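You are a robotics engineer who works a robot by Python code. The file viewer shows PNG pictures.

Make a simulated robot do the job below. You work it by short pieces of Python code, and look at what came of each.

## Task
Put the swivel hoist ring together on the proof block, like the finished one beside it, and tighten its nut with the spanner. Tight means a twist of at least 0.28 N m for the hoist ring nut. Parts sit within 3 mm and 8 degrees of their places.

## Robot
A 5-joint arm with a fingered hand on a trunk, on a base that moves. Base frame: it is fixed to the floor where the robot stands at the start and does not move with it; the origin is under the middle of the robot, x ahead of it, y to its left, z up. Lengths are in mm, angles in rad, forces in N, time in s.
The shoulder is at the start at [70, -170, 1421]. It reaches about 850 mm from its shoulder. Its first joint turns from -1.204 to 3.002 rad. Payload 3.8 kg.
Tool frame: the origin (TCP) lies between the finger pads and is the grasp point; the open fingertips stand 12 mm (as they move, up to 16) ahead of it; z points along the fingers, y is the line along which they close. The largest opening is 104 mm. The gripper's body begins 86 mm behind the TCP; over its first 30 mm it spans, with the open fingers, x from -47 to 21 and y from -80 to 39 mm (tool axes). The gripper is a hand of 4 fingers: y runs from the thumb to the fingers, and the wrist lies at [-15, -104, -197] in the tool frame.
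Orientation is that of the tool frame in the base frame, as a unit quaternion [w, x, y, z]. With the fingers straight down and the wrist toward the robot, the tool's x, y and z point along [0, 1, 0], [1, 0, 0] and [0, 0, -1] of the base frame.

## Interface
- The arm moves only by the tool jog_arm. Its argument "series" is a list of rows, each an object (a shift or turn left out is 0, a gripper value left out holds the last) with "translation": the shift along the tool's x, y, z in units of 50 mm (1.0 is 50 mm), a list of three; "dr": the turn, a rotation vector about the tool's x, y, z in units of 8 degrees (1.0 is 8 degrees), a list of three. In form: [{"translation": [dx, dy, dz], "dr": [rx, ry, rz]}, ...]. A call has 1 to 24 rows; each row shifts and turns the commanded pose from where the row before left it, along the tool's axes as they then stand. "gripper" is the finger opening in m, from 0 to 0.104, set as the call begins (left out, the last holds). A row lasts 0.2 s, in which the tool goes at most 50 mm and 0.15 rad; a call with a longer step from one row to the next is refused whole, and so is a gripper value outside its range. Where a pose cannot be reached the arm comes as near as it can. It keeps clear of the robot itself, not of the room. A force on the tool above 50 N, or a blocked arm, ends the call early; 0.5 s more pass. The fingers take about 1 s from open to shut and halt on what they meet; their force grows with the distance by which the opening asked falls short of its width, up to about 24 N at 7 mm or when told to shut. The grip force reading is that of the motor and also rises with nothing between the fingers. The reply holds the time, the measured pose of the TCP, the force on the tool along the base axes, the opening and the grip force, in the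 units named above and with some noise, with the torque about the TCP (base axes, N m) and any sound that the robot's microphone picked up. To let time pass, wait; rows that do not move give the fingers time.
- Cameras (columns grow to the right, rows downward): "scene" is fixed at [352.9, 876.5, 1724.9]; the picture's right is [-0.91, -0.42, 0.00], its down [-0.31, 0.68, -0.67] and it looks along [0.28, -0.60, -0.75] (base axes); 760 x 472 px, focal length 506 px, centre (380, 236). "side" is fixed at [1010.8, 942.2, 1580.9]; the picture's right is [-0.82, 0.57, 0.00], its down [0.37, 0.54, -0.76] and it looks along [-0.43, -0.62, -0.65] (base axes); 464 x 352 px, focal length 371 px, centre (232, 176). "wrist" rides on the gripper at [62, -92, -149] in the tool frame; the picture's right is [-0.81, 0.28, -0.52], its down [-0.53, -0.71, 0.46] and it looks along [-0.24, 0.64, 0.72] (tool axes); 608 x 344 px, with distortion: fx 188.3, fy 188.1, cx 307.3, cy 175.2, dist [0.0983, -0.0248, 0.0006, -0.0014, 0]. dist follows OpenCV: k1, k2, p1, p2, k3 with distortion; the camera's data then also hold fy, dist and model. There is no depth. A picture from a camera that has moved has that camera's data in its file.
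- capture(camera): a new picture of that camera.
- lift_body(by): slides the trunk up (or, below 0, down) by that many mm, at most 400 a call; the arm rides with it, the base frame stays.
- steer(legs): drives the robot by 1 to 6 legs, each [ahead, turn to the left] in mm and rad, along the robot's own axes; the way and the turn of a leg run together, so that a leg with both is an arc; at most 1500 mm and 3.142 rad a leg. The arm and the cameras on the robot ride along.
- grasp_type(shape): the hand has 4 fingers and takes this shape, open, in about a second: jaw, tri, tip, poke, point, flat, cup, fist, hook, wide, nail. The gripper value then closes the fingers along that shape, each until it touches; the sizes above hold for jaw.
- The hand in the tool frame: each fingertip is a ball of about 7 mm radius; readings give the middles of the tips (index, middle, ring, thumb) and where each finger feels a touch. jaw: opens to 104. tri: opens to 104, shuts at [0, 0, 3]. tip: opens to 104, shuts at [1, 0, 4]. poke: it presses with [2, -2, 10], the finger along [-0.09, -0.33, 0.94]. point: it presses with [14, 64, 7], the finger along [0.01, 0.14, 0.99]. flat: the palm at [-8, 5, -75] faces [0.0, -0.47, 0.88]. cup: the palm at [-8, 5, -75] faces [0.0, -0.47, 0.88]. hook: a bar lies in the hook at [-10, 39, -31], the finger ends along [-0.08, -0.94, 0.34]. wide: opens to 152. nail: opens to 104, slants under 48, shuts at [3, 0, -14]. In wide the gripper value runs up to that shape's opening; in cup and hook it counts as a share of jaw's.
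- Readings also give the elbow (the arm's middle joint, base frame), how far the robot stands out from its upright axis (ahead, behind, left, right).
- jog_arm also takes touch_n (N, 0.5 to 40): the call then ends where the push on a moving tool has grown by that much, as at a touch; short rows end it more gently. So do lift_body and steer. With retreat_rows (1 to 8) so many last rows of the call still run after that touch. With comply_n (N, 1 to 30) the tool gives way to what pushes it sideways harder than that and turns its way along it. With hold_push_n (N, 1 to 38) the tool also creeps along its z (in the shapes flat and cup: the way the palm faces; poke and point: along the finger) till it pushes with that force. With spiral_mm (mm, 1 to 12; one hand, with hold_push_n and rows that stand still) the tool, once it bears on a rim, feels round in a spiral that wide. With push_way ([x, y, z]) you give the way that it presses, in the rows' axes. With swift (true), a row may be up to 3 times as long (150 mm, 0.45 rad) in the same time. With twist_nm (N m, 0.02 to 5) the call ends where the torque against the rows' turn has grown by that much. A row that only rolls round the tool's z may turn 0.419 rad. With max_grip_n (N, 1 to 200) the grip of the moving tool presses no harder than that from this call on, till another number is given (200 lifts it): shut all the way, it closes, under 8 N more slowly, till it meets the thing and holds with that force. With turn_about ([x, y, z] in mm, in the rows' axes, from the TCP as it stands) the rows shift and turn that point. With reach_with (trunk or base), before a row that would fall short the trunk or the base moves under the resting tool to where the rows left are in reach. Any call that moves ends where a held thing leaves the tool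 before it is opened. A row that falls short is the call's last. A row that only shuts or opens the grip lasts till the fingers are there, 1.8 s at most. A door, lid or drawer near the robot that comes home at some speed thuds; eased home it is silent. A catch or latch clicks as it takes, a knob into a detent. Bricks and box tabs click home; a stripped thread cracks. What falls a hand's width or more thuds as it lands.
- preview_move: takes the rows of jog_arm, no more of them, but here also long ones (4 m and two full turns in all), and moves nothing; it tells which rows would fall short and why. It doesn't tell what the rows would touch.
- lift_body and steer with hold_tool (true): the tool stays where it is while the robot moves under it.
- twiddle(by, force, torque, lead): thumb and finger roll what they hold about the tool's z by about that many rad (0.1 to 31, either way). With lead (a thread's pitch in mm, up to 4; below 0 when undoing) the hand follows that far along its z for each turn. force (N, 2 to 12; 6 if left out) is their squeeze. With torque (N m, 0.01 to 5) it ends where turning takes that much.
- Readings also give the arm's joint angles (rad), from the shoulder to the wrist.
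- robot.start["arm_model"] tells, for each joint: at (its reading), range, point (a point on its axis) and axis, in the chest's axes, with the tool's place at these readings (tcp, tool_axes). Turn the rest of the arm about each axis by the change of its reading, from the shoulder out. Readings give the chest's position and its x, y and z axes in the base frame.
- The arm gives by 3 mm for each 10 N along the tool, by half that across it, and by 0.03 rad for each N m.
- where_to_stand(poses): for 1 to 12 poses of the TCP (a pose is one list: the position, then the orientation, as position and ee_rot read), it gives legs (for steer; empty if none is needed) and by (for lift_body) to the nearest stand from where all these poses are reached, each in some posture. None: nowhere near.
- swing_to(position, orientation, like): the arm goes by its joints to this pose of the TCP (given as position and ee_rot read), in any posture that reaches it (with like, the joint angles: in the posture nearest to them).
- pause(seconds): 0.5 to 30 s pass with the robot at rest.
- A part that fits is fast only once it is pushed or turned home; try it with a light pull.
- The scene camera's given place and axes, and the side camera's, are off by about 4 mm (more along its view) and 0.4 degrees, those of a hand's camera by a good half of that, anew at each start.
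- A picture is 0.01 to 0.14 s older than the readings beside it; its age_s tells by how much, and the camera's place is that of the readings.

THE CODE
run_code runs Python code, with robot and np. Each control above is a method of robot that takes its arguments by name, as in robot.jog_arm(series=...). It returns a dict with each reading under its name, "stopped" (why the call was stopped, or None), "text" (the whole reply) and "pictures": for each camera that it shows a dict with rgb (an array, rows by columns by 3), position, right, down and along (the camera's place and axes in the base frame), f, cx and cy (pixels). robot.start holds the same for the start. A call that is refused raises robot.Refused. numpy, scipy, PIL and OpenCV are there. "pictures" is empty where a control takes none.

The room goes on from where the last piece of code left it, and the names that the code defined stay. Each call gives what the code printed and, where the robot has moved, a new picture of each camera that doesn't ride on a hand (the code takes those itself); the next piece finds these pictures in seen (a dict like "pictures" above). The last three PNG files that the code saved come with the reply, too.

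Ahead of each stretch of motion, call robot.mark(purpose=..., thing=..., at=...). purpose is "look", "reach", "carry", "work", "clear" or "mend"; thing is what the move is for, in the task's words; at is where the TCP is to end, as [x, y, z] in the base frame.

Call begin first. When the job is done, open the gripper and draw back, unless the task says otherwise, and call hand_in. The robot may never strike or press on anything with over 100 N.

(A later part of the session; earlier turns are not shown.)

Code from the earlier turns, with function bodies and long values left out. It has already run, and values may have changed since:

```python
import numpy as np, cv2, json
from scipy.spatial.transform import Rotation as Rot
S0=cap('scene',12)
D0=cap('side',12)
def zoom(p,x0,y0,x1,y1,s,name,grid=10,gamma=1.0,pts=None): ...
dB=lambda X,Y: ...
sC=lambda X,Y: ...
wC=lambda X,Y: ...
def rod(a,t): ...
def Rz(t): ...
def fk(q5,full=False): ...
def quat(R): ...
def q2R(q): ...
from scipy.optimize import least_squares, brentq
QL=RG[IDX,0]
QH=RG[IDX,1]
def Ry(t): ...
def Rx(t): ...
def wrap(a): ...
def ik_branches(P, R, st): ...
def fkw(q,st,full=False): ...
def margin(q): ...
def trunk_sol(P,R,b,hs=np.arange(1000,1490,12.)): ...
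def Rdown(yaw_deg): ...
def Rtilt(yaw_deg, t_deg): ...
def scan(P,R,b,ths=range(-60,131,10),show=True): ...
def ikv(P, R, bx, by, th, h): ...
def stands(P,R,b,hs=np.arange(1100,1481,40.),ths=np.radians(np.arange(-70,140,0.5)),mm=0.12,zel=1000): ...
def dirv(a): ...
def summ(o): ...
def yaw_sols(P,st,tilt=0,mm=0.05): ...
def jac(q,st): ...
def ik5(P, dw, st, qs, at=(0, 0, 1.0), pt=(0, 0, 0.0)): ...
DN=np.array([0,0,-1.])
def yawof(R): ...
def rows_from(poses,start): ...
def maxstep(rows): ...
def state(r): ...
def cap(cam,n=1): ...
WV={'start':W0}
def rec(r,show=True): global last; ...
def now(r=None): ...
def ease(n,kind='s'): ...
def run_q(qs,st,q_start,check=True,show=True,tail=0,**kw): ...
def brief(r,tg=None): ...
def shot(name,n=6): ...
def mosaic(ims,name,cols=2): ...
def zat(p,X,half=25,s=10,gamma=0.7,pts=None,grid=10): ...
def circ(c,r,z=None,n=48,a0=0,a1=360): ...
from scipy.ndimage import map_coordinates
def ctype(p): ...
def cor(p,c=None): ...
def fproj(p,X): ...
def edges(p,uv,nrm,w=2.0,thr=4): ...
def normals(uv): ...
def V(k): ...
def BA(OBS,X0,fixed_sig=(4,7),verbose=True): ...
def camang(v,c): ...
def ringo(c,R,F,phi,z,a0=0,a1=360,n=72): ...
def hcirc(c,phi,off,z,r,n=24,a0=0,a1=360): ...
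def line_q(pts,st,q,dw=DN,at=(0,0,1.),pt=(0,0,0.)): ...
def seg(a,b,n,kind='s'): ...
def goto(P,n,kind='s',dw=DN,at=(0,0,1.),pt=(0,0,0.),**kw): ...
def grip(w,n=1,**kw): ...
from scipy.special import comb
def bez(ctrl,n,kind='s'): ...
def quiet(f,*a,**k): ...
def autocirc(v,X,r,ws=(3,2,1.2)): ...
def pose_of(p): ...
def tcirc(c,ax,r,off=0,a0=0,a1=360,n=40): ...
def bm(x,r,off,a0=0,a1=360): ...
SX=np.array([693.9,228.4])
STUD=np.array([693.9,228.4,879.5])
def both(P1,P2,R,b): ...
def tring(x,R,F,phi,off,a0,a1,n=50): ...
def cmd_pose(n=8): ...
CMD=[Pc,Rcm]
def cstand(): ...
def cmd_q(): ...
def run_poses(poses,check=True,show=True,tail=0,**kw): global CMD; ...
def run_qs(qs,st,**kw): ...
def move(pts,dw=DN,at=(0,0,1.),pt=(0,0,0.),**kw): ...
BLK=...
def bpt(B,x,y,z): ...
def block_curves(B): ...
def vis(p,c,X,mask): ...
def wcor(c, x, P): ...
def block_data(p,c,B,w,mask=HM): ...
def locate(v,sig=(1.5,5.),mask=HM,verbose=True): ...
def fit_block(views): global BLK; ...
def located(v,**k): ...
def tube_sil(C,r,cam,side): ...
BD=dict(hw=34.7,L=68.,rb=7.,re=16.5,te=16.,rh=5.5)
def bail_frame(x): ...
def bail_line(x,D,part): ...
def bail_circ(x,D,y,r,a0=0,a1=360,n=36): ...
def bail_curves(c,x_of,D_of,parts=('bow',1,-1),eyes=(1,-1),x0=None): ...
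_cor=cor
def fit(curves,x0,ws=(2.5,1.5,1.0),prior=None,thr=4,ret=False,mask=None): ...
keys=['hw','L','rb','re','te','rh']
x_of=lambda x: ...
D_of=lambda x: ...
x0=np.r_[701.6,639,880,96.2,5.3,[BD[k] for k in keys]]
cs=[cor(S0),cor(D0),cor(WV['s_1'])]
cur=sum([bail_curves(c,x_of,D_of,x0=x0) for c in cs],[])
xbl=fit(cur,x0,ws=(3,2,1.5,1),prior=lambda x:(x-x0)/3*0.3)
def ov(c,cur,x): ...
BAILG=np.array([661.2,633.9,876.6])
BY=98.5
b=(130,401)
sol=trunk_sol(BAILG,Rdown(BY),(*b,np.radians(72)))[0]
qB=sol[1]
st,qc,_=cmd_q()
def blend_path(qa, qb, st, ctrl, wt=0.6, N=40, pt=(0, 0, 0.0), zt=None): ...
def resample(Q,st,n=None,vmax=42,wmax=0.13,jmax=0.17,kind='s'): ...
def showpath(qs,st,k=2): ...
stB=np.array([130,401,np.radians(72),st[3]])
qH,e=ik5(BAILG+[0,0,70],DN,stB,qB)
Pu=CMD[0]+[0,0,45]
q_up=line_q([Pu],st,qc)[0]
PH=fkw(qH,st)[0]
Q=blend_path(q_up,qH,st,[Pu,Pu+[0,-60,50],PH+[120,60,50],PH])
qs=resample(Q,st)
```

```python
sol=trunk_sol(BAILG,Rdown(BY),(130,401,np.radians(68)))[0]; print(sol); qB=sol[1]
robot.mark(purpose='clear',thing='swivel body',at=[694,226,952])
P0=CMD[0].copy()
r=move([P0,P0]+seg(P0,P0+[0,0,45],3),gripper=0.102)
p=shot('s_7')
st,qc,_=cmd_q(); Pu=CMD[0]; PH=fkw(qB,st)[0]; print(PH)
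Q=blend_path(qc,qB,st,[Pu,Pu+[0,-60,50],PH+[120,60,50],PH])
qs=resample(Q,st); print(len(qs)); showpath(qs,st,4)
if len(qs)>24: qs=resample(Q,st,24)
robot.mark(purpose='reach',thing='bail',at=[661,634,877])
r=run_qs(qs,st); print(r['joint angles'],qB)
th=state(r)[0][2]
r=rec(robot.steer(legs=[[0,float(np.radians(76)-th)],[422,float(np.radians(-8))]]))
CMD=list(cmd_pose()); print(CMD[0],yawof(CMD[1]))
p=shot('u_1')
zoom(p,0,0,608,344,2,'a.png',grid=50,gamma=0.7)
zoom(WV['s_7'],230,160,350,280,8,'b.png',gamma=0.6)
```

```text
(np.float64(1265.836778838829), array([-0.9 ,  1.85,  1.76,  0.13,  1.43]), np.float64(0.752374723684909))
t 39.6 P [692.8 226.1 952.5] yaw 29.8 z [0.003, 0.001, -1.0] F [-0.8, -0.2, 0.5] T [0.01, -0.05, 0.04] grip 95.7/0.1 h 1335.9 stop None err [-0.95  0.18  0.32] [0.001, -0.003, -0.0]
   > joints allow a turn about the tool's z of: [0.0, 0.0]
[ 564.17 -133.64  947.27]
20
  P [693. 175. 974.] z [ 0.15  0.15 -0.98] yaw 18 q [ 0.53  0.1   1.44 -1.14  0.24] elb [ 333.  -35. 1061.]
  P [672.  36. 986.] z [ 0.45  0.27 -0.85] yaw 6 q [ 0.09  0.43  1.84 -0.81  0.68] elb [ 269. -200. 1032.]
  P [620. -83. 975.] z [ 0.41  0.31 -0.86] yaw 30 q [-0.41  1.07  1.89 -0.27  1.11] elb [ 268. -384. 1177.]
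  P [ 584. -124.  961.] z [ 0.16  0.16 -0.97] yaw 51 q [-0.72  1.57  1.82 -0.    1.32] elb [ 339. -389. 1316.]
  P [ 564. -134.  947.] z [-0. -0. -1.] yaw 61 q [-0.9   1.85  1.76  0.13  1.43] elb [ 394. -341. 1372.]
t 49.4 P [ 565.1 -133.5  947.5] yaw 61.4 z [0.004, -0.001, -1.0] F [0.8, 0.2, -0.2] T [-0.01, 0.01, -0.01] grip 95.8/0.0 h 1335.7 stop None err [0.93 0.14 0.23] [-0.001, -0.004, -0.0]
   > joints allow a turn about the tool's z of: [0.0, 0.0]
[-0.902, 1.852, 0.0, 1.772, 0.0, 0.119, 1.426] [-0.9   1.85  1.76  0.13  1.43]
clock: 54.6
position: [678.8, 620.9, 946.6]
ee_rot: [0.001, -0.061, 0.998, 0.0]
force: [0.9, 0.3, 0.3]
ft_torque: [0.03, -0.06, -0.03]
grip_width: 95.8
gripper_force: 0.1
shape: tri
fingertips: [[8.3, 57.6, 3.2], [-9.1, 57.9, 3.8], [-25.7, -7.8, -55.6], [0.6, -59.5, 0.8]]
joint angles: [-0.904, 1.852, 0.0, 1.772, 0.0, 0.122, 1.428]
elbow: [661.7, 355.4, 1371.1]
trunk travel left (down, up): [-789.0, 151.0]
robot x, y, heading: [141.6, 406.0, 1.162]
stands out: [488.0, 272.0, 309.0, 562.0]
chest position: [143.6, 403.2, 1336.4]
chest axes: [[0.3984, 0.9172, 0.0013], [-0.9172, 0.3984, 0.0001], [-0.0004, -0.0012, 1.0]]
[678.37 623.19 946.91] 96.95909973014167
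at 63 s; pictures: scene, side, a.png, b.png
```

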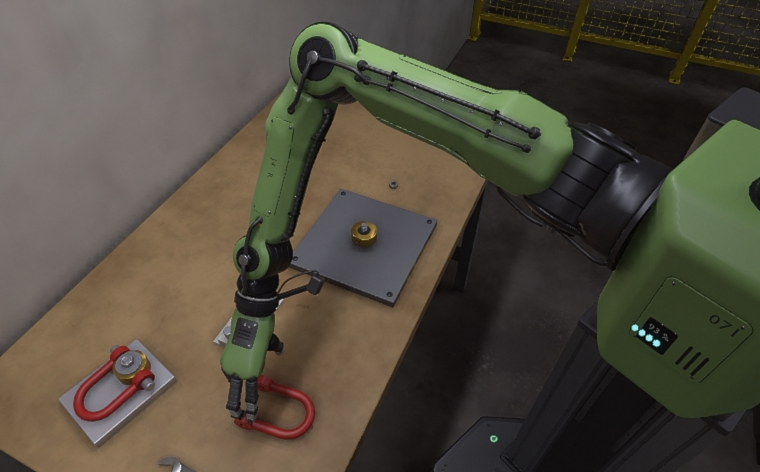

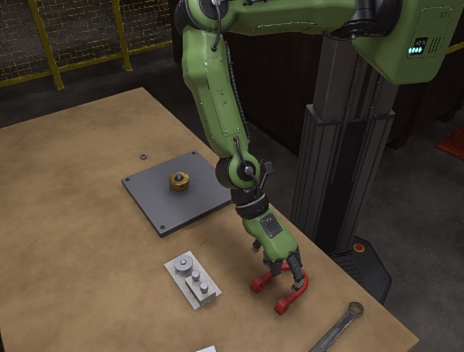

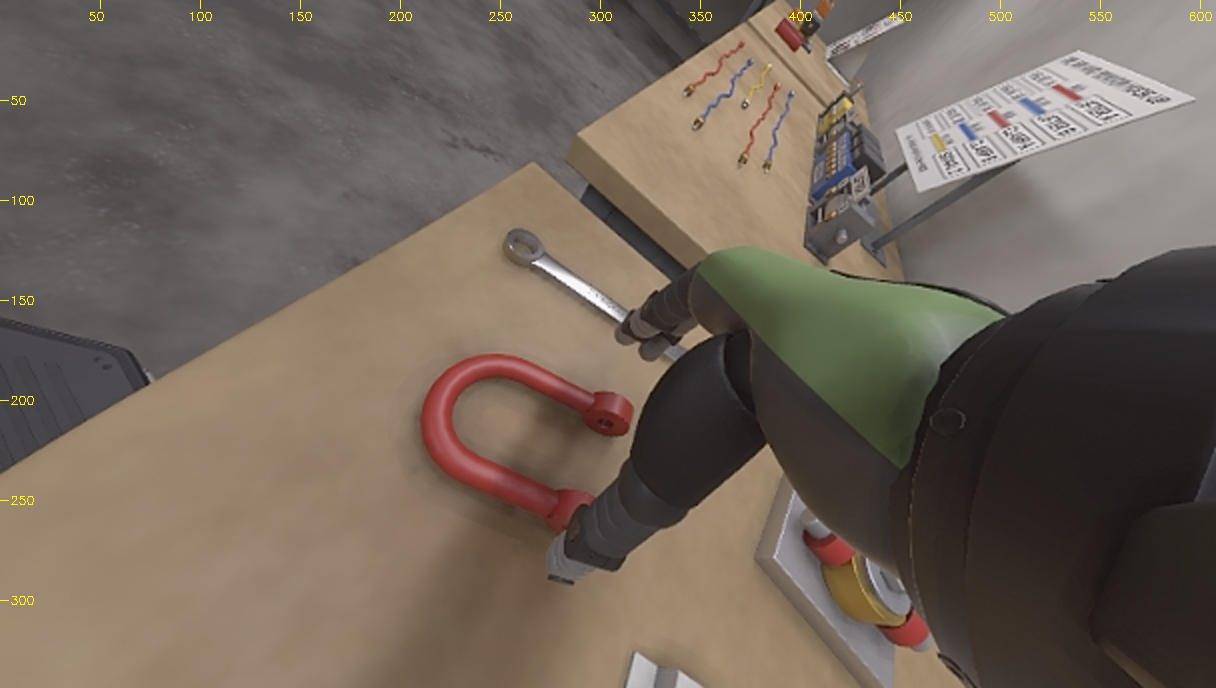

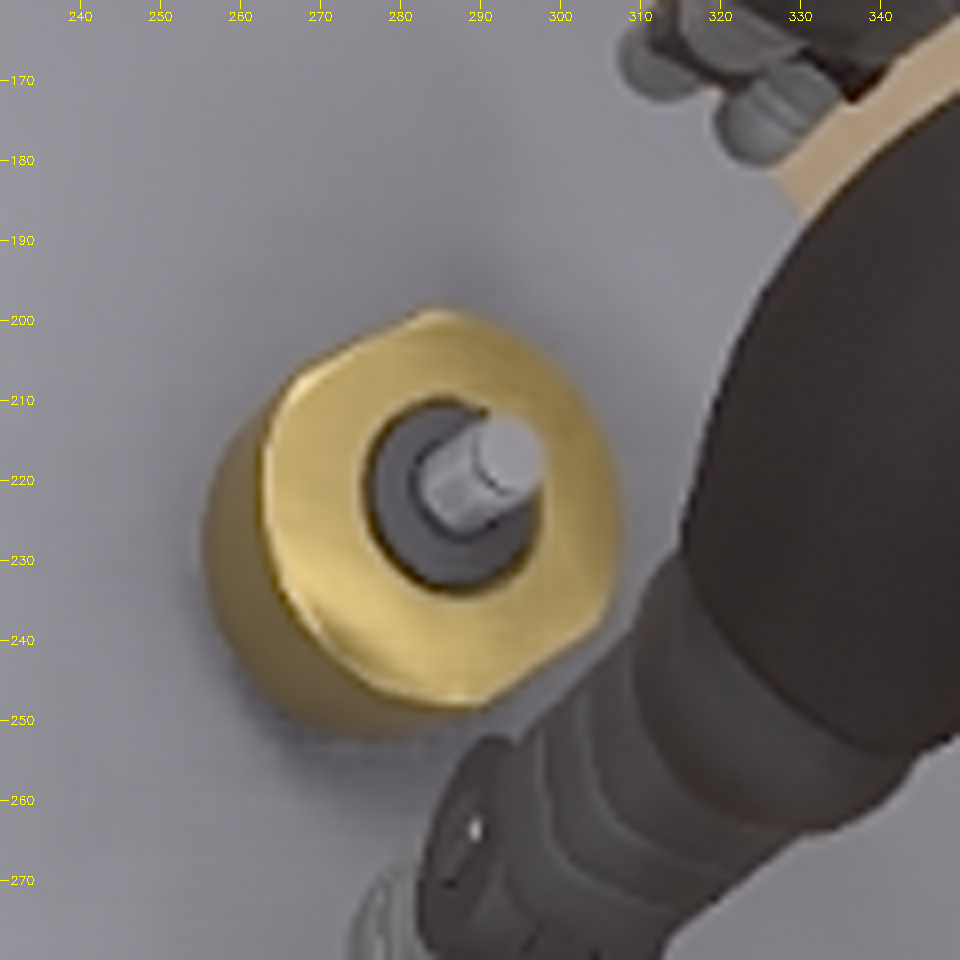

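```python
HMO=np.zeros((344,608),np.uint8)  # open hand
cv2.fillPoly(HMO,[np.array([(608,115),(560,122),(500,145),(420,128),(370,115),(345,128),(320,143),(305,162),(308,175),(322,184),(312,225),(285,245),(270,280),(278,297),(315,288),(345,255),(385,228),(440,290),(470,344),(608,344)],np.int32)],1)
BD=dict(hw=35.,L=65.,rb=7.5,re=16.5,te=15.,rh=5.6)
c=cor(WV['u_1'])
x0=np.array([700.8,639.8,877.7,98.5,5.3]); x_of=lambda x:[*x[:5],0]; D_of=lambda x:BD
cur=bail_curves(c,x_of,D_of,x0=x0)
xb1=fit(cur,x0,ws=(4,3,2,1.2),prior=lambda x:(x-x0)/[5,5,1.,5,0.3],mask=HMO)
zoom(c,200,100,360,280,6,'a.png',pts=ov(c,cur,xb1),gamma=0.7)
c=located('s_7',mask=HMO); a=camang('s_7',SX)
cur=[(c,lambda x:ringo(x,x[3],x[4],x[2],908.4)),(c,lambda x:circ(x,13.6,908.4,a0=a-120,a1=a+120)),(c,lambda x:ringo(x,x[3],x[4],x[2],884.4,a-60,a+60))]
xr=fit(cur,[*SX,85,27.5,25.5])
zoom(c,240,190,320,265,12,'b.png',pts=ov(c,cur,xr),gamma=0.7)
zoom(WV['u_1'],240,100,350,190,10,'c.png',gamma=0.7)
```

```text
fit [702.21 637.56 879.53  98.15   5.31] n 223 med 0.22
s_7 shift [-1.71  0.72  0.74] turn [ 5.11 -2.31 -0.61] n [60, 17, 34, 33, 40, 39, 40, 0] med 0.13
fit [694.47 228.13  85.08  28.22  25.53] n 179 med 0.24
at 63 s; pictures: a.png, b.png, c.png
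```

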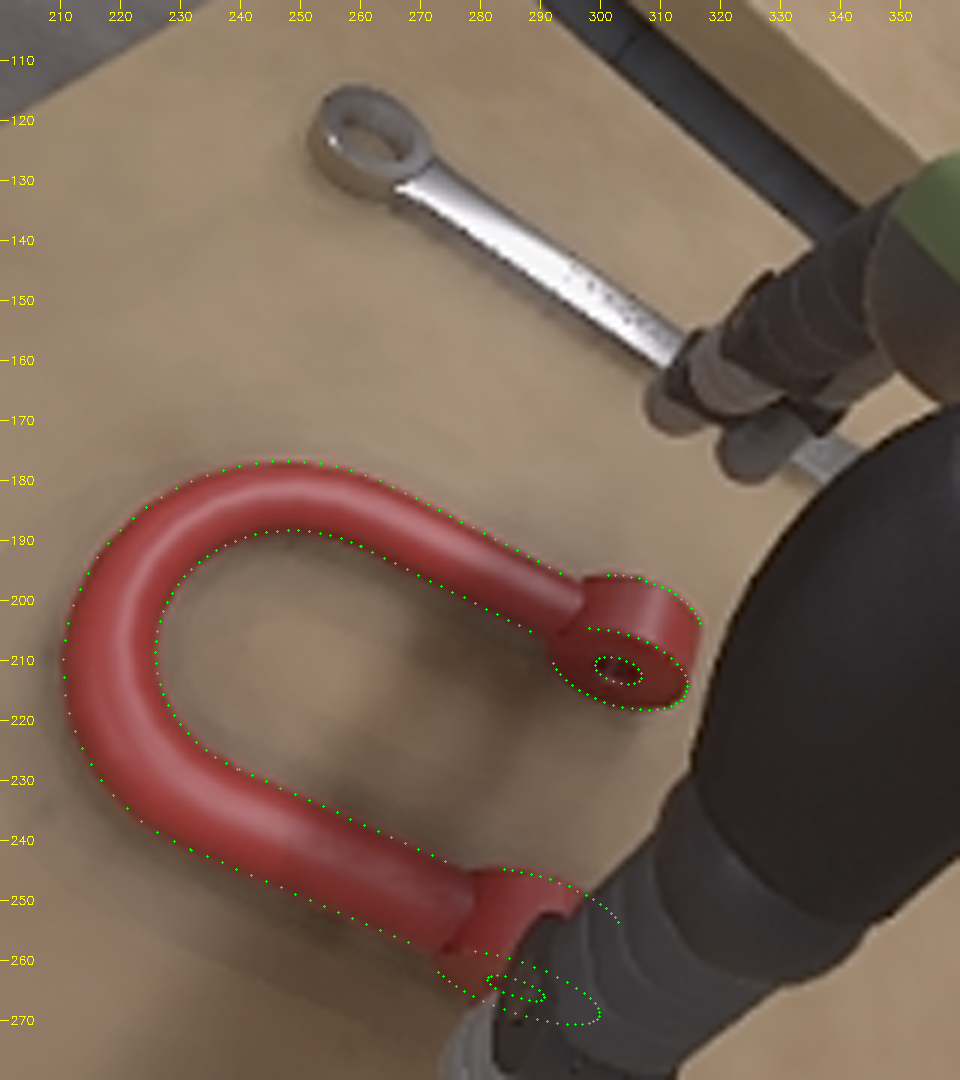

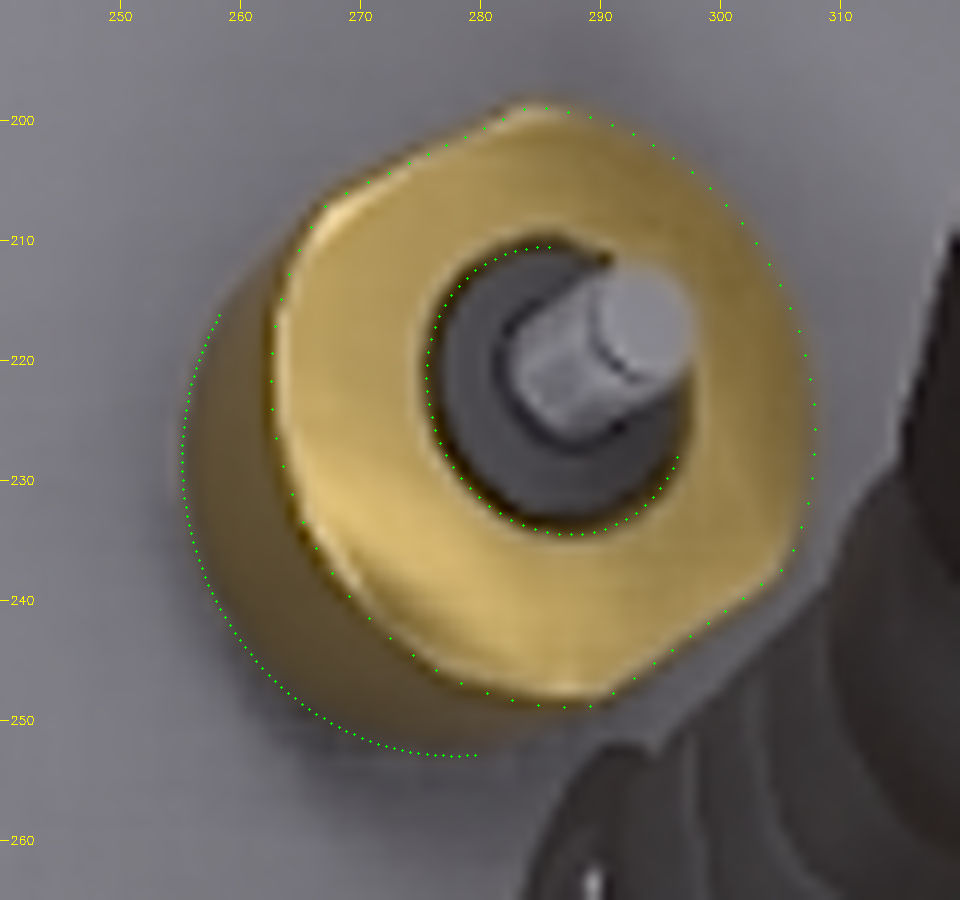

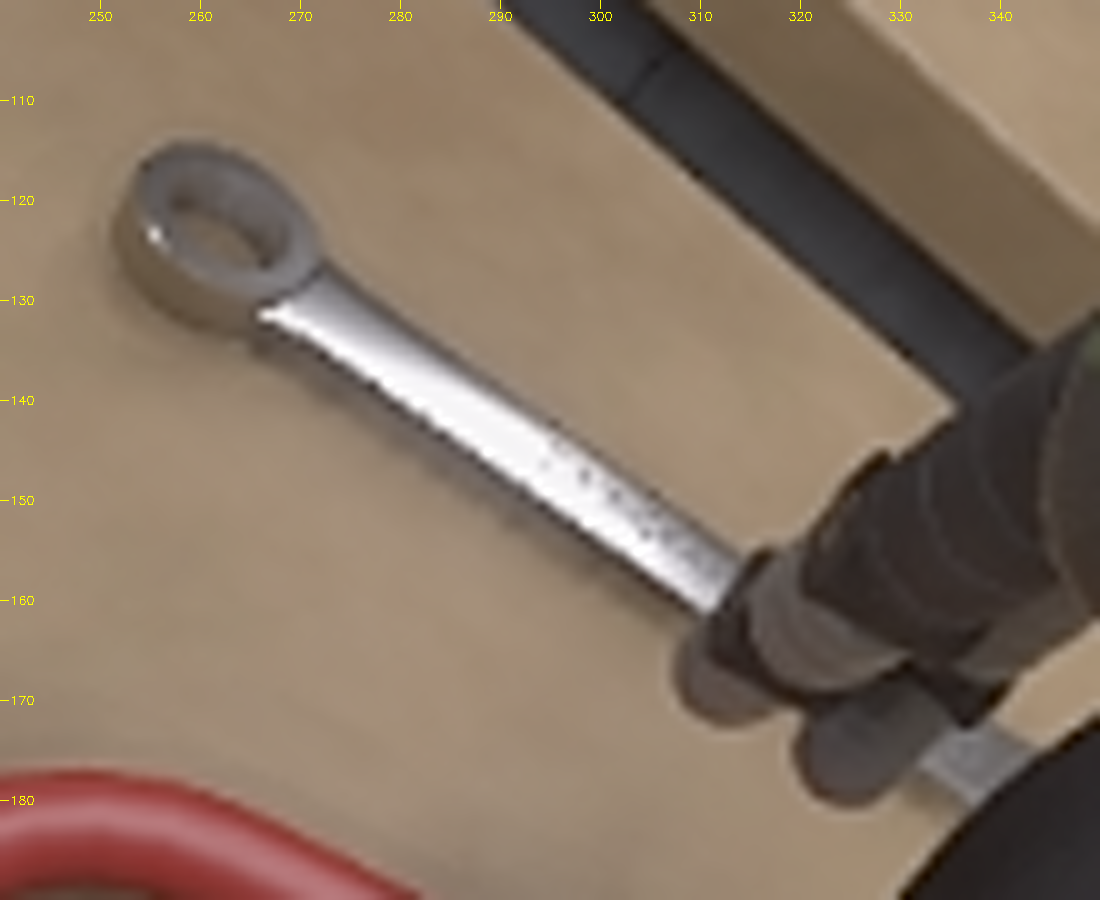

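```python
def solve_h(P,R,st,q):
    # joints and trunk height that give this whole pose
    f=lambda x:np.r_[fkw(x[:5],[*st[:3],x[5]])[0]-P,300*Rot.from_matrix(fkw(x[:5],[*st[:3],x[5]])[1]@R.T).as_rotvec()]
    s=least_squares(f,np.r_[q,st[3]],x_scale=[1,1,1,1,1,300]); assert np.abs(s.fun).max()<0.05,s.fun
    return s.x[:5],s.x[5]
def lift(by,**kw):
    global CMD
    P0=np.array(last['position']); r=rec(robot.lift_body(by=float(by),**kw),False)
    CMD=[CMD[0]+[0,0,by],CMD[1]] if not r['stopped'] else [np.array(r['position']),q2R(r['ee_rot'])]
    brief(r,CMD); return r
BAILG=np.array([662.2,632.6,877.]); BY=98.2
st,qc,res=cmd_q(); print(res)
qg,hg=solve_h(BAILG,Rdown(BY),st,qc); print(qg,hg-st[3])
r=run_qs([qc+(qg-qc)*t for t in ease(3)],st,gripper=0.104)
r=lift(hg-st[3])
p=shot('u_2'); c=cor(p); print(r['fingertips'])
x0=xb1.copy(); cur=bail_curves(c,x_of,D_of,x0=x0)
xb2=fit(cur,x0,ws=(4,3,2,1.2),prior=lambda x:(x-x0)/[5,5,1.,5,0.3],mask=HMO)
zoom(c,200,120,380,300,6,'a.png',pts=ov(c,cur,xb2),gamma=0.7)
P_,R_=pose_of(p); print('bail in hand',R_.T@(xb2[:3]-P_),xb2[3]-yawof(R_))
```

```text
[-0.15 -0.66  0.77 -0.09 -0.17 -0.09]
[-0.89  1.89  1.83  0.08  1.45] -77.80061663549395
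t 67.0 P [662.1 631.8 953. ] yaw 97.9 z [0.002, -0.002, -1.0] F [0.1, -1.0, 0.0] T [-0.01, -0.02, 0.0] grip 96.3/0.0 h 1338.8 stop None err [-0.1 -0.8 -1.8] [-0.002, -0.002, -0.005]
   > joints allow a turn about the tool's z of: [0.0, 0.0]
t 69.0 P [661.5 632.8 876.7] yaw 98.3 z [-0.0, 0.002, -1.0] F [-0.5, 0.1, 0.7] T [0.03, -0.01, 0.0] grip 96.3/0.1 h 1259.9 stop None err [-0.7  0.2 -0.3] [0.002, 0.0, 0.001]
[[8.3, 57.6, 3.2], [-9.1, 58.5, 4.3], [-25.7, -7.8, -55.6], [0.6, -59.5, 0.8]]
fit [701.71 637.68 880.16  98.03   5.29] n 157 med 0.38
bail in hand [-40.49  -0.94  -3.46] -0.2271040833982454
at 74 s; pictures: scene, side, a.png
```

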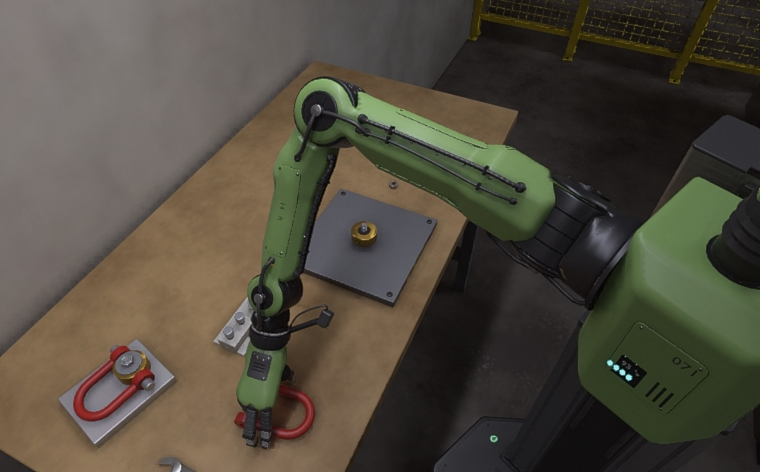

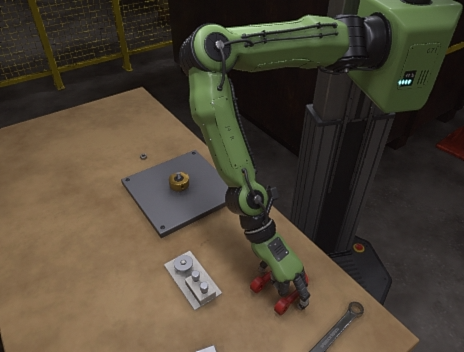

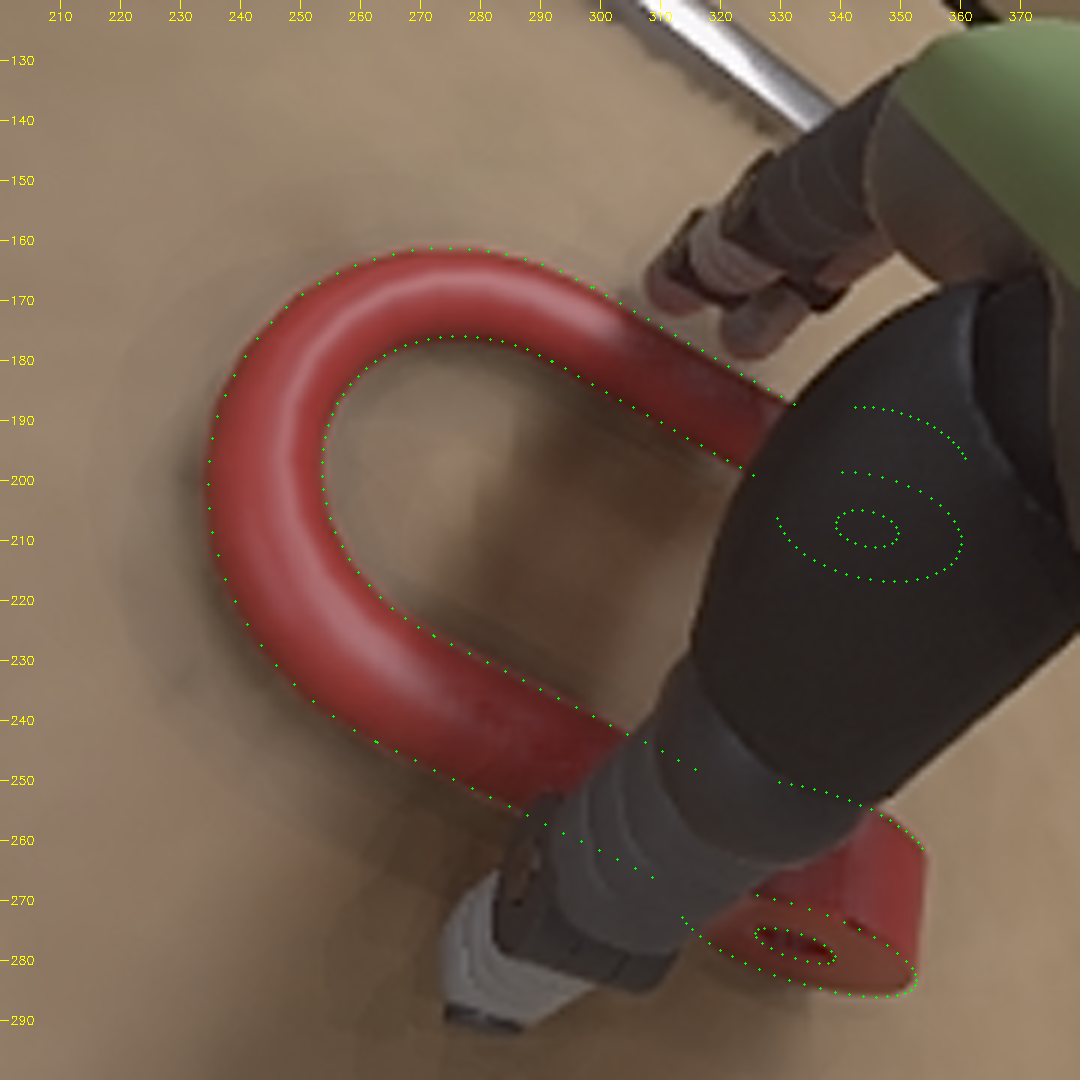

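```python
r=grip(0.0)
p=shot('u_3')
robot.mark(purpose='carry',thing='bail',at=[654,232,895])
r=lift(60)
print(r['fingertips'])
p=shot('u_4'); c=cor(p); P_,R_=pose_of(p)
x0=np.r_[xb2[:2],xb2[2]+60,xb2[3:5],0]; x_of6=lambda x:x
cur=bail_curves(c,x_of6,D_of,x0=x0)
xb4=fit(cur,x0,ws=(4,3,2,1.2),prior=lambda x:(x-x0)/[5,5,2.,5,5,3],mask=HMO)
print('bail in hand',R_.T@(xb4[:3]-P_),xb4[3]-yawof(R_))
zoom(c,200,120,380,300,6,'a.png',pts=ov(c,cur,xb4),gamma=0.7)
```

```text
t 77.0 P [661.6 632.9 876.2] yaw 98.3 z [-0.0, 0.002, -1.0] F [-0.5, 0.1, -0.3] T [-0.03, -0.01, 0.04] grip 89.2/20.9 h 1259.8 stop None
   > mean force: [-0.07, -0.07, 0.19]
   > touch: [-, [-8.5, 41.7, 2.6], -, [0.6, -43.9, 2.9]]
   > joints allow a turn about the tool's z of: [0.0, 0.0]
   tips [[8.4, 55.0, 3.9], [-9.1, 48.4, 3.9], [-25.7, -7.8, -55.6], [0.4, -50.8, 2.7]]
t 78.3 P [664.  630.4 936.7] yaw 98.1 z [-0.0, 0.002, -1.0] F [-0.6, 0.3, -5.9] T [-0.02, 0.0, 0.0] grip 87.8/23.6 h 1319.7 stop None err [ 1.8 -2.2 -0.3] [0.002, 0.0, -0.001]
   > touch: [[7.9, 42.6, 7.7], [-8.3, 42.9, 2.6], -, [0.0, -42.8, 3.6]]
[[7.6, 47.3, 5.5], [-8.9, 46.7, 4.2], [-25.1, -6.2, -64.9], [0.2, -46.7, 4.1]]
fit [697.97 636.22 950.93  97.22  14.1    6.66] n 80 med 0.39
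bail in hand [-34.45   0.97 -14.23] -0.9307901458232806
at 78 s; pictures: scene, side, a.png
```

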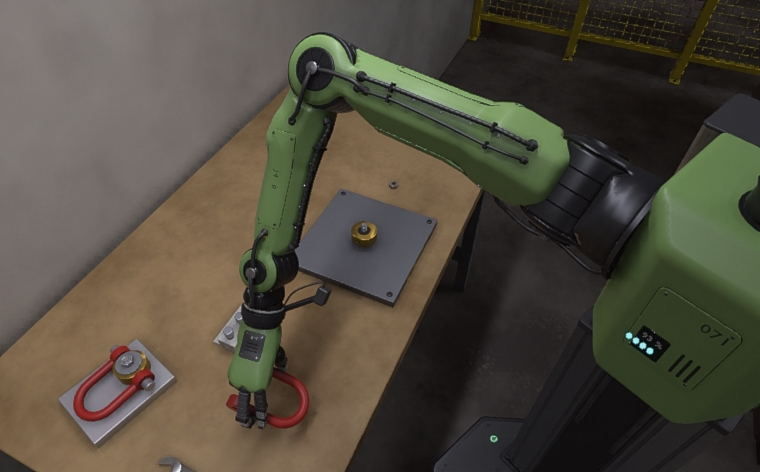

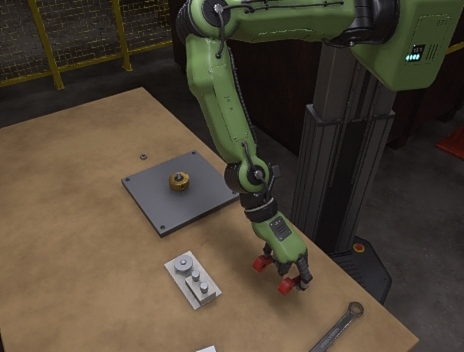

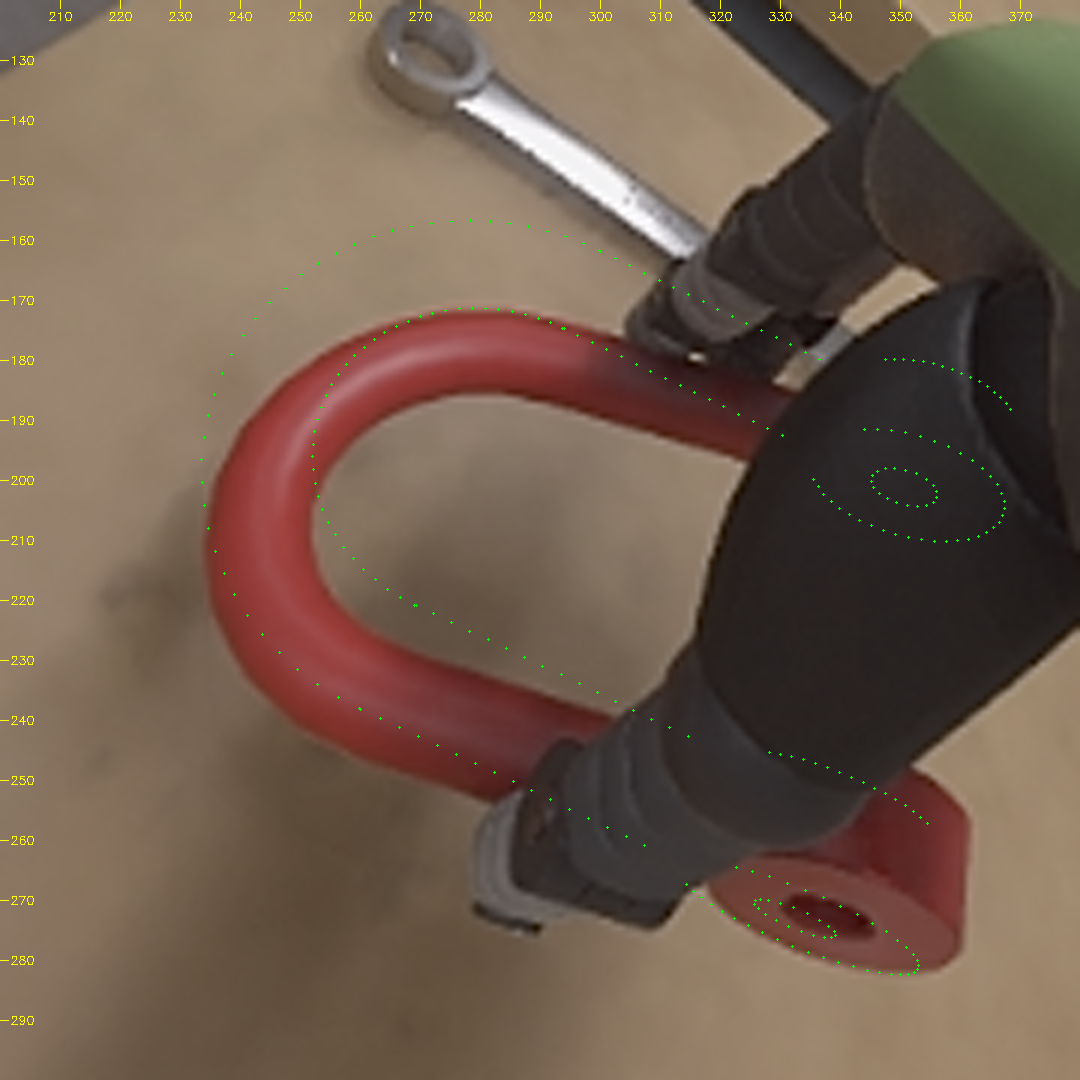

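```python
S1=cap('scene',4); D1=cap('side',4); p=shot('u_5'); c=cor(p)
def redmask(p):
    a=p['f32']; return ((a[...,0]-a[...,1])/(a[...,0]+a[...,1]+1)>0.25)&(a[...,0]>25)
from scipy.ndimage import distance_transform_edt as edt
def bail_init(c,x0s,mask):
    m=redmask(c); sd=edt(~m)-edt(m)
    best=None
    for x0 in x0s:
        cur=[f for _,f in bail_curves(c,lambda x:x,lambda x:BD,eyes=(),x0=x0)]
        def f(x):
            X=np.vstack([g(x) for g in cur]); uv=fproj(c,X)
            return np.r_[map_coordinates(sd,[uv[:,1]-.5,uv[:,0]-.5],order=1,mode='nearest')*keep,(x-x0)/[10,10,10,10,20,20]]
        keep=vis(0,c,np.vstack([g(x0) for g in cur]),mask)
        s=least_squares(f,x0,loss='soft_l1',diff_step=1e-4)
        if best is None or s.cost<best.cost: best=s
    return best.x
xi=bail_init(c,[np.array([702,636,940+z,98,pi,ro]) for z,pi,ro in ((0,15,0),(5,15,-8),(0,5,-8),(5,20,0))],HMO); print(xi)
cs=[c,cor(S1),cor(D1)]
cur=bail_curves(c,x_of6,D_of,x0=xi)
xb4=fit(cur,xi,ws=(3,2,1.2),prior=lambda x:(x-xi)/[5,5,5.,5,5,5],mask=HMO)
print('bail in hand',R_.T@(xb4[:3]-P_),xb4[3]-yawof(R_))
zoom(c,200,140,380,300,6,'a.png',pts=ov(c,cur,xb4),gamma=0.7)
mosaic([zat(k,xb4[:3]-[40,0,0],half=50,s=6,pts=np.vstack([fproj(k,f(xb4)) for _,f in bail_curves(k,x_of6,D_of,x0=xb4)])) for k in cs[1:]],'b.png')
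zoom(WV['u_3'],200,140,380,300,5,'c.png',gamma=0.7)
```

```text
[699.24 636.03 954.79  97.51  25.11  -5.16]
fit [699.28 636.32 952.25  97.33  25.36  -3.3 ] n 146 med 0.19
bail in hand [-35.76   0.89 -15.54] -0.8203184107001249
at 78 s; pictures: a.png, b.png, c.png
```

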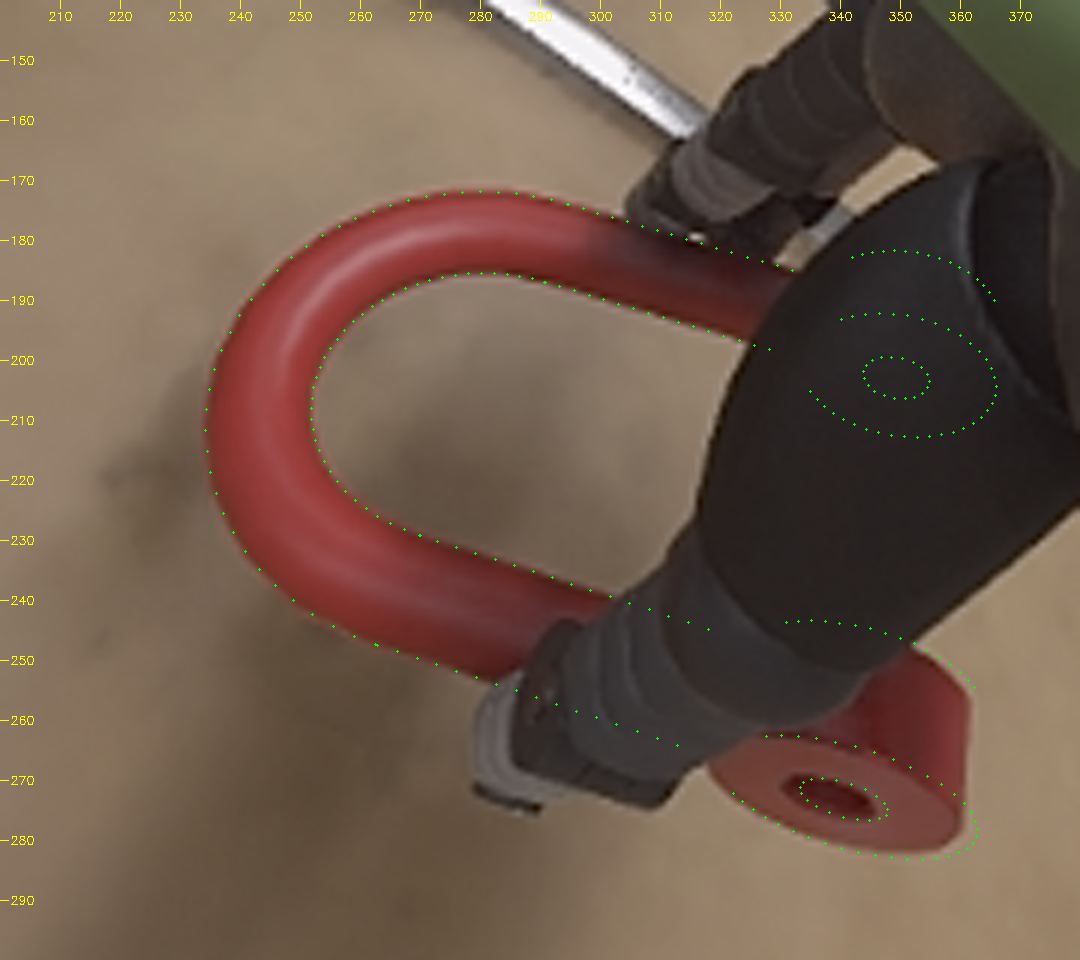

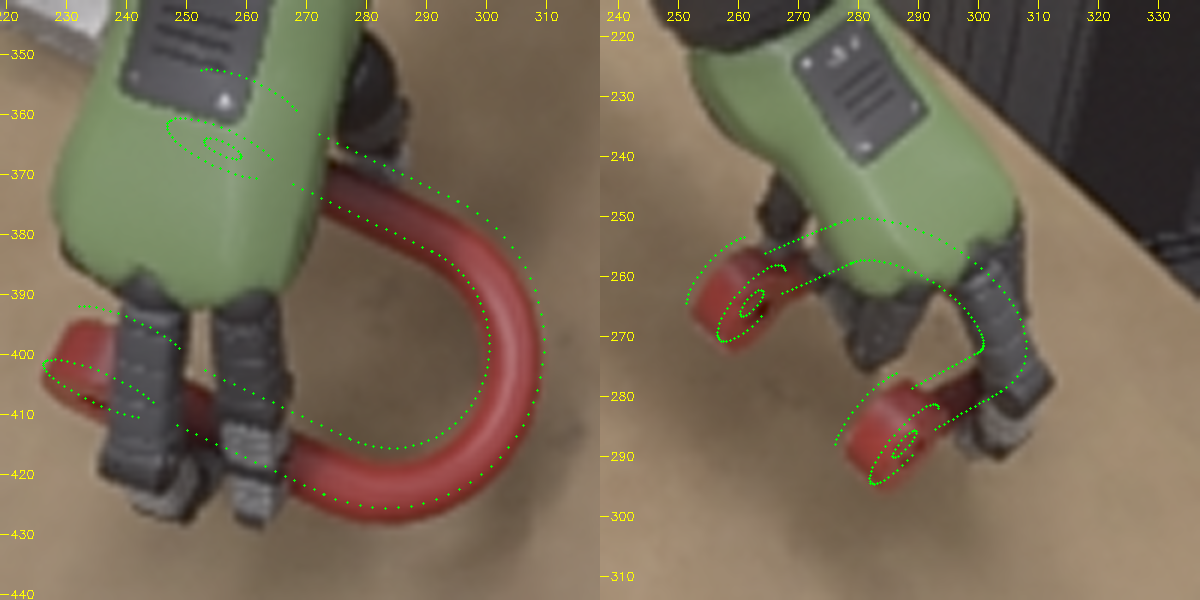

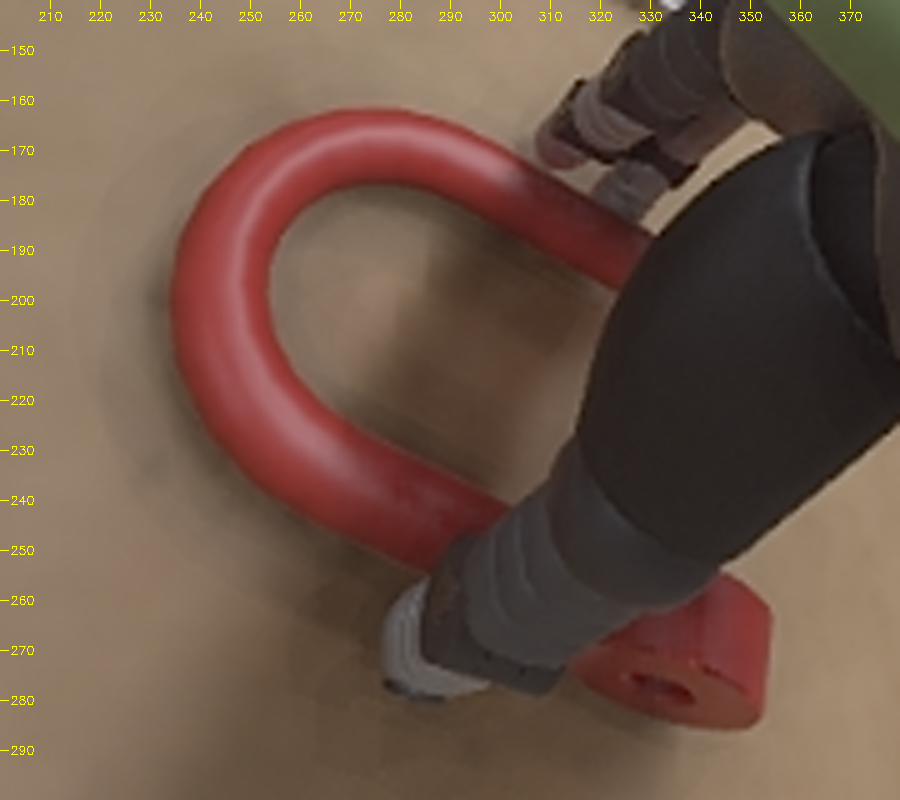

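```python
# refit with the eye's edges unmasked and the fixed cameras
HMB=np.zeros((344,608),np.uint8)
cv2.fillPoly(HMB,[np.array([(608,115),(345,128),(320,150),(302,172),(306,181),(330,187),(317,215),(313,234),(288,242),(276,262),(279,277),(312,277),(325,262),(352,250),(385,225),(470,344),(608,344)],np.int32)],1)
def fit_bail(cs,x0,sig=(5,5,5.,5,5,5),ws=(3,2,1.2),mask=HMB):
    cur=sum([bail_curves(k,x_of6,D_of,x0=x0) for k in cs],[])
    return fit(cur,x0,ws=ws,prior=lambda x:(x-x0)/np.array(sig),mask=mask),cur
x0=xb4+[0,0,-3,0,0,1]
xb5,cur=fit_bail([c],x0); P_,R_=pose_of(p); print('in hand',R_.T@(xb5[:3]-P_),xb5[3]-yawof(R_))
zoom(c,200,140,380,300,6,'a.png',pts=ov(c,cur,xb5),gamma=0.7)
ob,Rb_=bail_frame(xb5); BH=(R_.T@(ob-P_),R_.T@Rb_)
def tool_for_bail(x):
    o,Rb_=bail_frame(x); R=Rb_@BH[1].T; return o-R@BH[0],R
RC=np.array([694.3,228.3]); PHI=85.1
def bail_target(back,up,pitch=5.3): return [*(RC-back*dirv(PHI-90)[:2]),896.4+up,PHI,pitch,0]
st,qc,_=cmd_q()
for th in (14,18,22,26,30,34,38):
    o=[]
    for back in (35,17,0):
        P,R=tool_for_bail(bail_target(back,3)); s=trunk_sol(P,R,(st[0],st[1],np.radians(th)))
        o.append([(round(h,1),q) for h,q,_ in s])
    print(th,[[a[0] for a in s] for s in o],o[2])
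print(P,R[:,2],yawof(R))
```

```text
fit [699.41 636.87 950.18  97.42  25.11  -2.4 ] n 178 med 0.21
in hand [-35.98   1.41 -13.47] -0.7225795656428744
14 [[], [], []] []
18 [[np.float64(1165.2)], [np.float64(1129.9)], [np.float64(1078.4)]] [(np.float64(1078.4), array([-0.66,  2.26,  1.56,  1.13,  1.59]))]
22 [[np.float64(1220.5)], [np.float64(1198.3)], [np.float64(1172.9)]] [(np.float64(1172.9), array([-0.85,  2.14,  1.54,  0.99,  1.45]))]
26 [[np.float64(1258.3)], [np.float64(1241.0)], [np.float64(1222.1)]] [(np.float64(1222.1), array([-0.94,  2.04,  1.5 ,  0.95,  1.37]))]
30 [[np.float64(1287.0)], [np.float64(1272.6)], [np.float64(1257.0)]] [(np.float64(1257.0), array([-1.01,  1.94,  1.46,  0.93,  1.31]))]
34 [[np.float64(1310.1)], [np.float64(1297.5)], [np.float64(1283.9)]] [(np.float64(1283.9), array([-1.06,  1.85,  1.41,  0.92,  1.27]))]
38 [[np.float64(1329.2)], [np.float64(1317.8)], [np.float64(1305.7)]] [(np.float64(1305.7), array([-1.09,  1.76,  1.37,  0.92,  1.22]))]
[655.92 230.31 898.84] [-0.33  0.07 -0.94] 84.92767352707824
at 78 s; pictures: a.png
```

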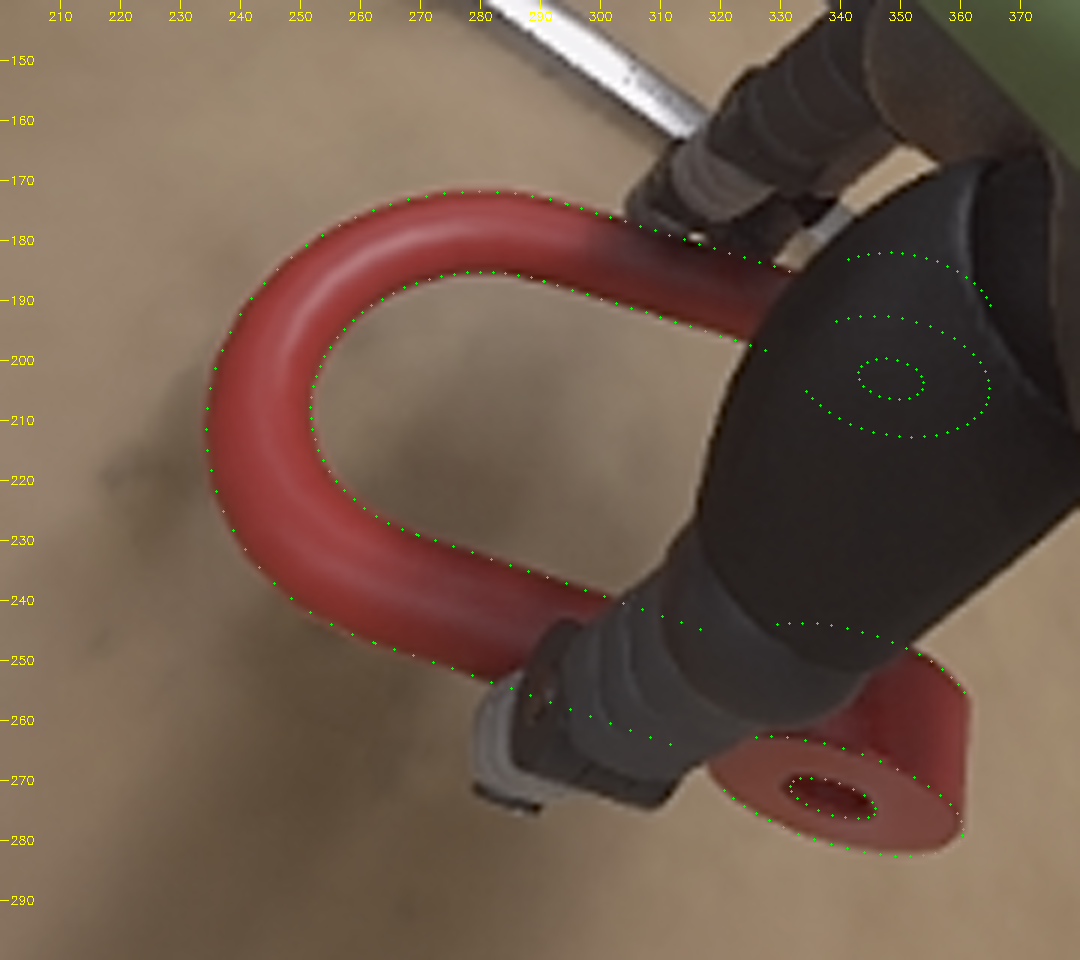

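```python
def steer(legs,**kw):
    global CMD
    st0=state(last)[0]; r=rec(robot.steer(legs=[[float(a),float(b)] for a,b in legs],**kw),False); st1=state(r)[0]
    Rr=Rz(st1[2]-st0[2]); o0=np.array([st0[0],st0[1],st0[3]]); o1=np.array([st1[0],st1[1],st1[3]])
    CMD=[Rr@(CMD[0]-o0)+o1,Rr@CMD[1]]; brief(r,CMD); print('   chest',r['chest position'],np.degrees(st1[2])); return r
Pp,Rp=tool_for_bail(bail_target(0,3))
hp,qp,_=trunk_sol(Pp,Rp,(st[0],st[1],np.radians(30)))[0]
st,qc,_=cmd_q()
qs=resample(np.array([qc+(qp-qc)*t for t in np.linspace(0,1,30)]),st,jmax=0.11); showpath(qs,st)
r=run_qs(qs,st)
r=steer([[0,np.radians(30)-st[2]]])
print(r['fingertips'])
p=shot('v_1'); c=located('v_1',mask=HMB); P_,R_=pose_of(p)
def bail_pred(P,R):
    o=P+R@BH[0]; Rb_=R@BH[1]; e=Rot.from_matrix(Rb_).as_euler('ZXY',degrees=True); return np.r_[o,e[0]+90,-e[2],e[1]]
x0=bail_pred(P_+c['loc'][:3],R_); print(x0)
xv,cur=fit_bail([c],x0)
zoom(c,200,140,380,320,6,'a.png',pts=ov(c,cur,xv),gamma=0.7)
zoom(c,0,0,608,344,2,'b.png',grid=50,gamma=0.7,pts=np.vstack([fproj(c,X)[vis(0,c,X,HMB)] for X in block_curves(BLK)]))
```

```text
P [661. 625. 937.] z [-0.05 -0.02 -1.  ] yaw 102 q [-0.91  1.89  1.78  0.2   1.42] elb [ 665.  365. 1363.]
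  P [660. 612. 938.] z [-0.12 -0.04 -0.99] yaw 107 q [-0.94  1.91  1.69  0.39  1.39] elb [ 665.  370. 1363.]
  P [658. 595. 944.] z [-0.2  -0.08 -0.98] yaw 113 q [-0.97  1.92  1.6   0.61  1.36] elb [ 666.  375. 1363.]
  P [658. 579. 954.] z [-0.27 -0.12 -0.96] yaw 118 q [-0.99  1.93  1.51  0.8   1.33] elb [ 666.  380. 1362.]
  P [658. 568. 963.] z [-0.31 -0.14 -0.94] yaw 121 q [-1.01  1.94  1.46  0.93  1.31] elb [ 666.  383. 1362.]
t 79.7 P [659.9 616.8 937. ] yaw 105.1 z [-0.094, -0.033, -0.995] F [-0.4, 0.4, 0.3] T [-0.04, 0.04, -0.02] grip 37.1/0.0 h 1320.4 stop stopped in row 5: the held thing left the tool; the commanded pose is now the measured one err [-0.69  3.11  1.53] [0.001, 0.002, 0.004]
   > joints allow a turn about the tool's z of: [0.0, 0.0]
   > stopped in row 5: the held thing left the tool; the commanded pose is now the measured one
t 84.2 P [685.  264.  936.3] yaw 68.1 z [-0.094, 0.03, -0.995] F [-0.3, -0.2, 0.3] T [-0.02, -0.01, 0.0] grip 0.0/23.9 h 1320.4 stop None err [1.83 4.31 0.83] [0.002, -0.0, 0.003]
   chest [142.7, 402.9, 1320.4] 29.53595767931528
[[7.1, 8.7, 3.7], [-9.0, -0.8, 2.0], [-25.3, -6.7, -65.3], [1.6, 2.1, 0.8]]
v_1 shift [-0.62  1.35 -0.3 ] turn [ 5.46 -5.29  0.91] n [34, 28, 0, 41, 0, 0, 40, 0] med 0.14
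Traceback (most recent call last):
  File "code43", line 17, in <module>
    x0=bail_pred(P_+c['loc'][:3],R_); print(x0)
                    ~^^^^^^^
KeyError: 'loc'
at 84 s; pictures: scene, side
```

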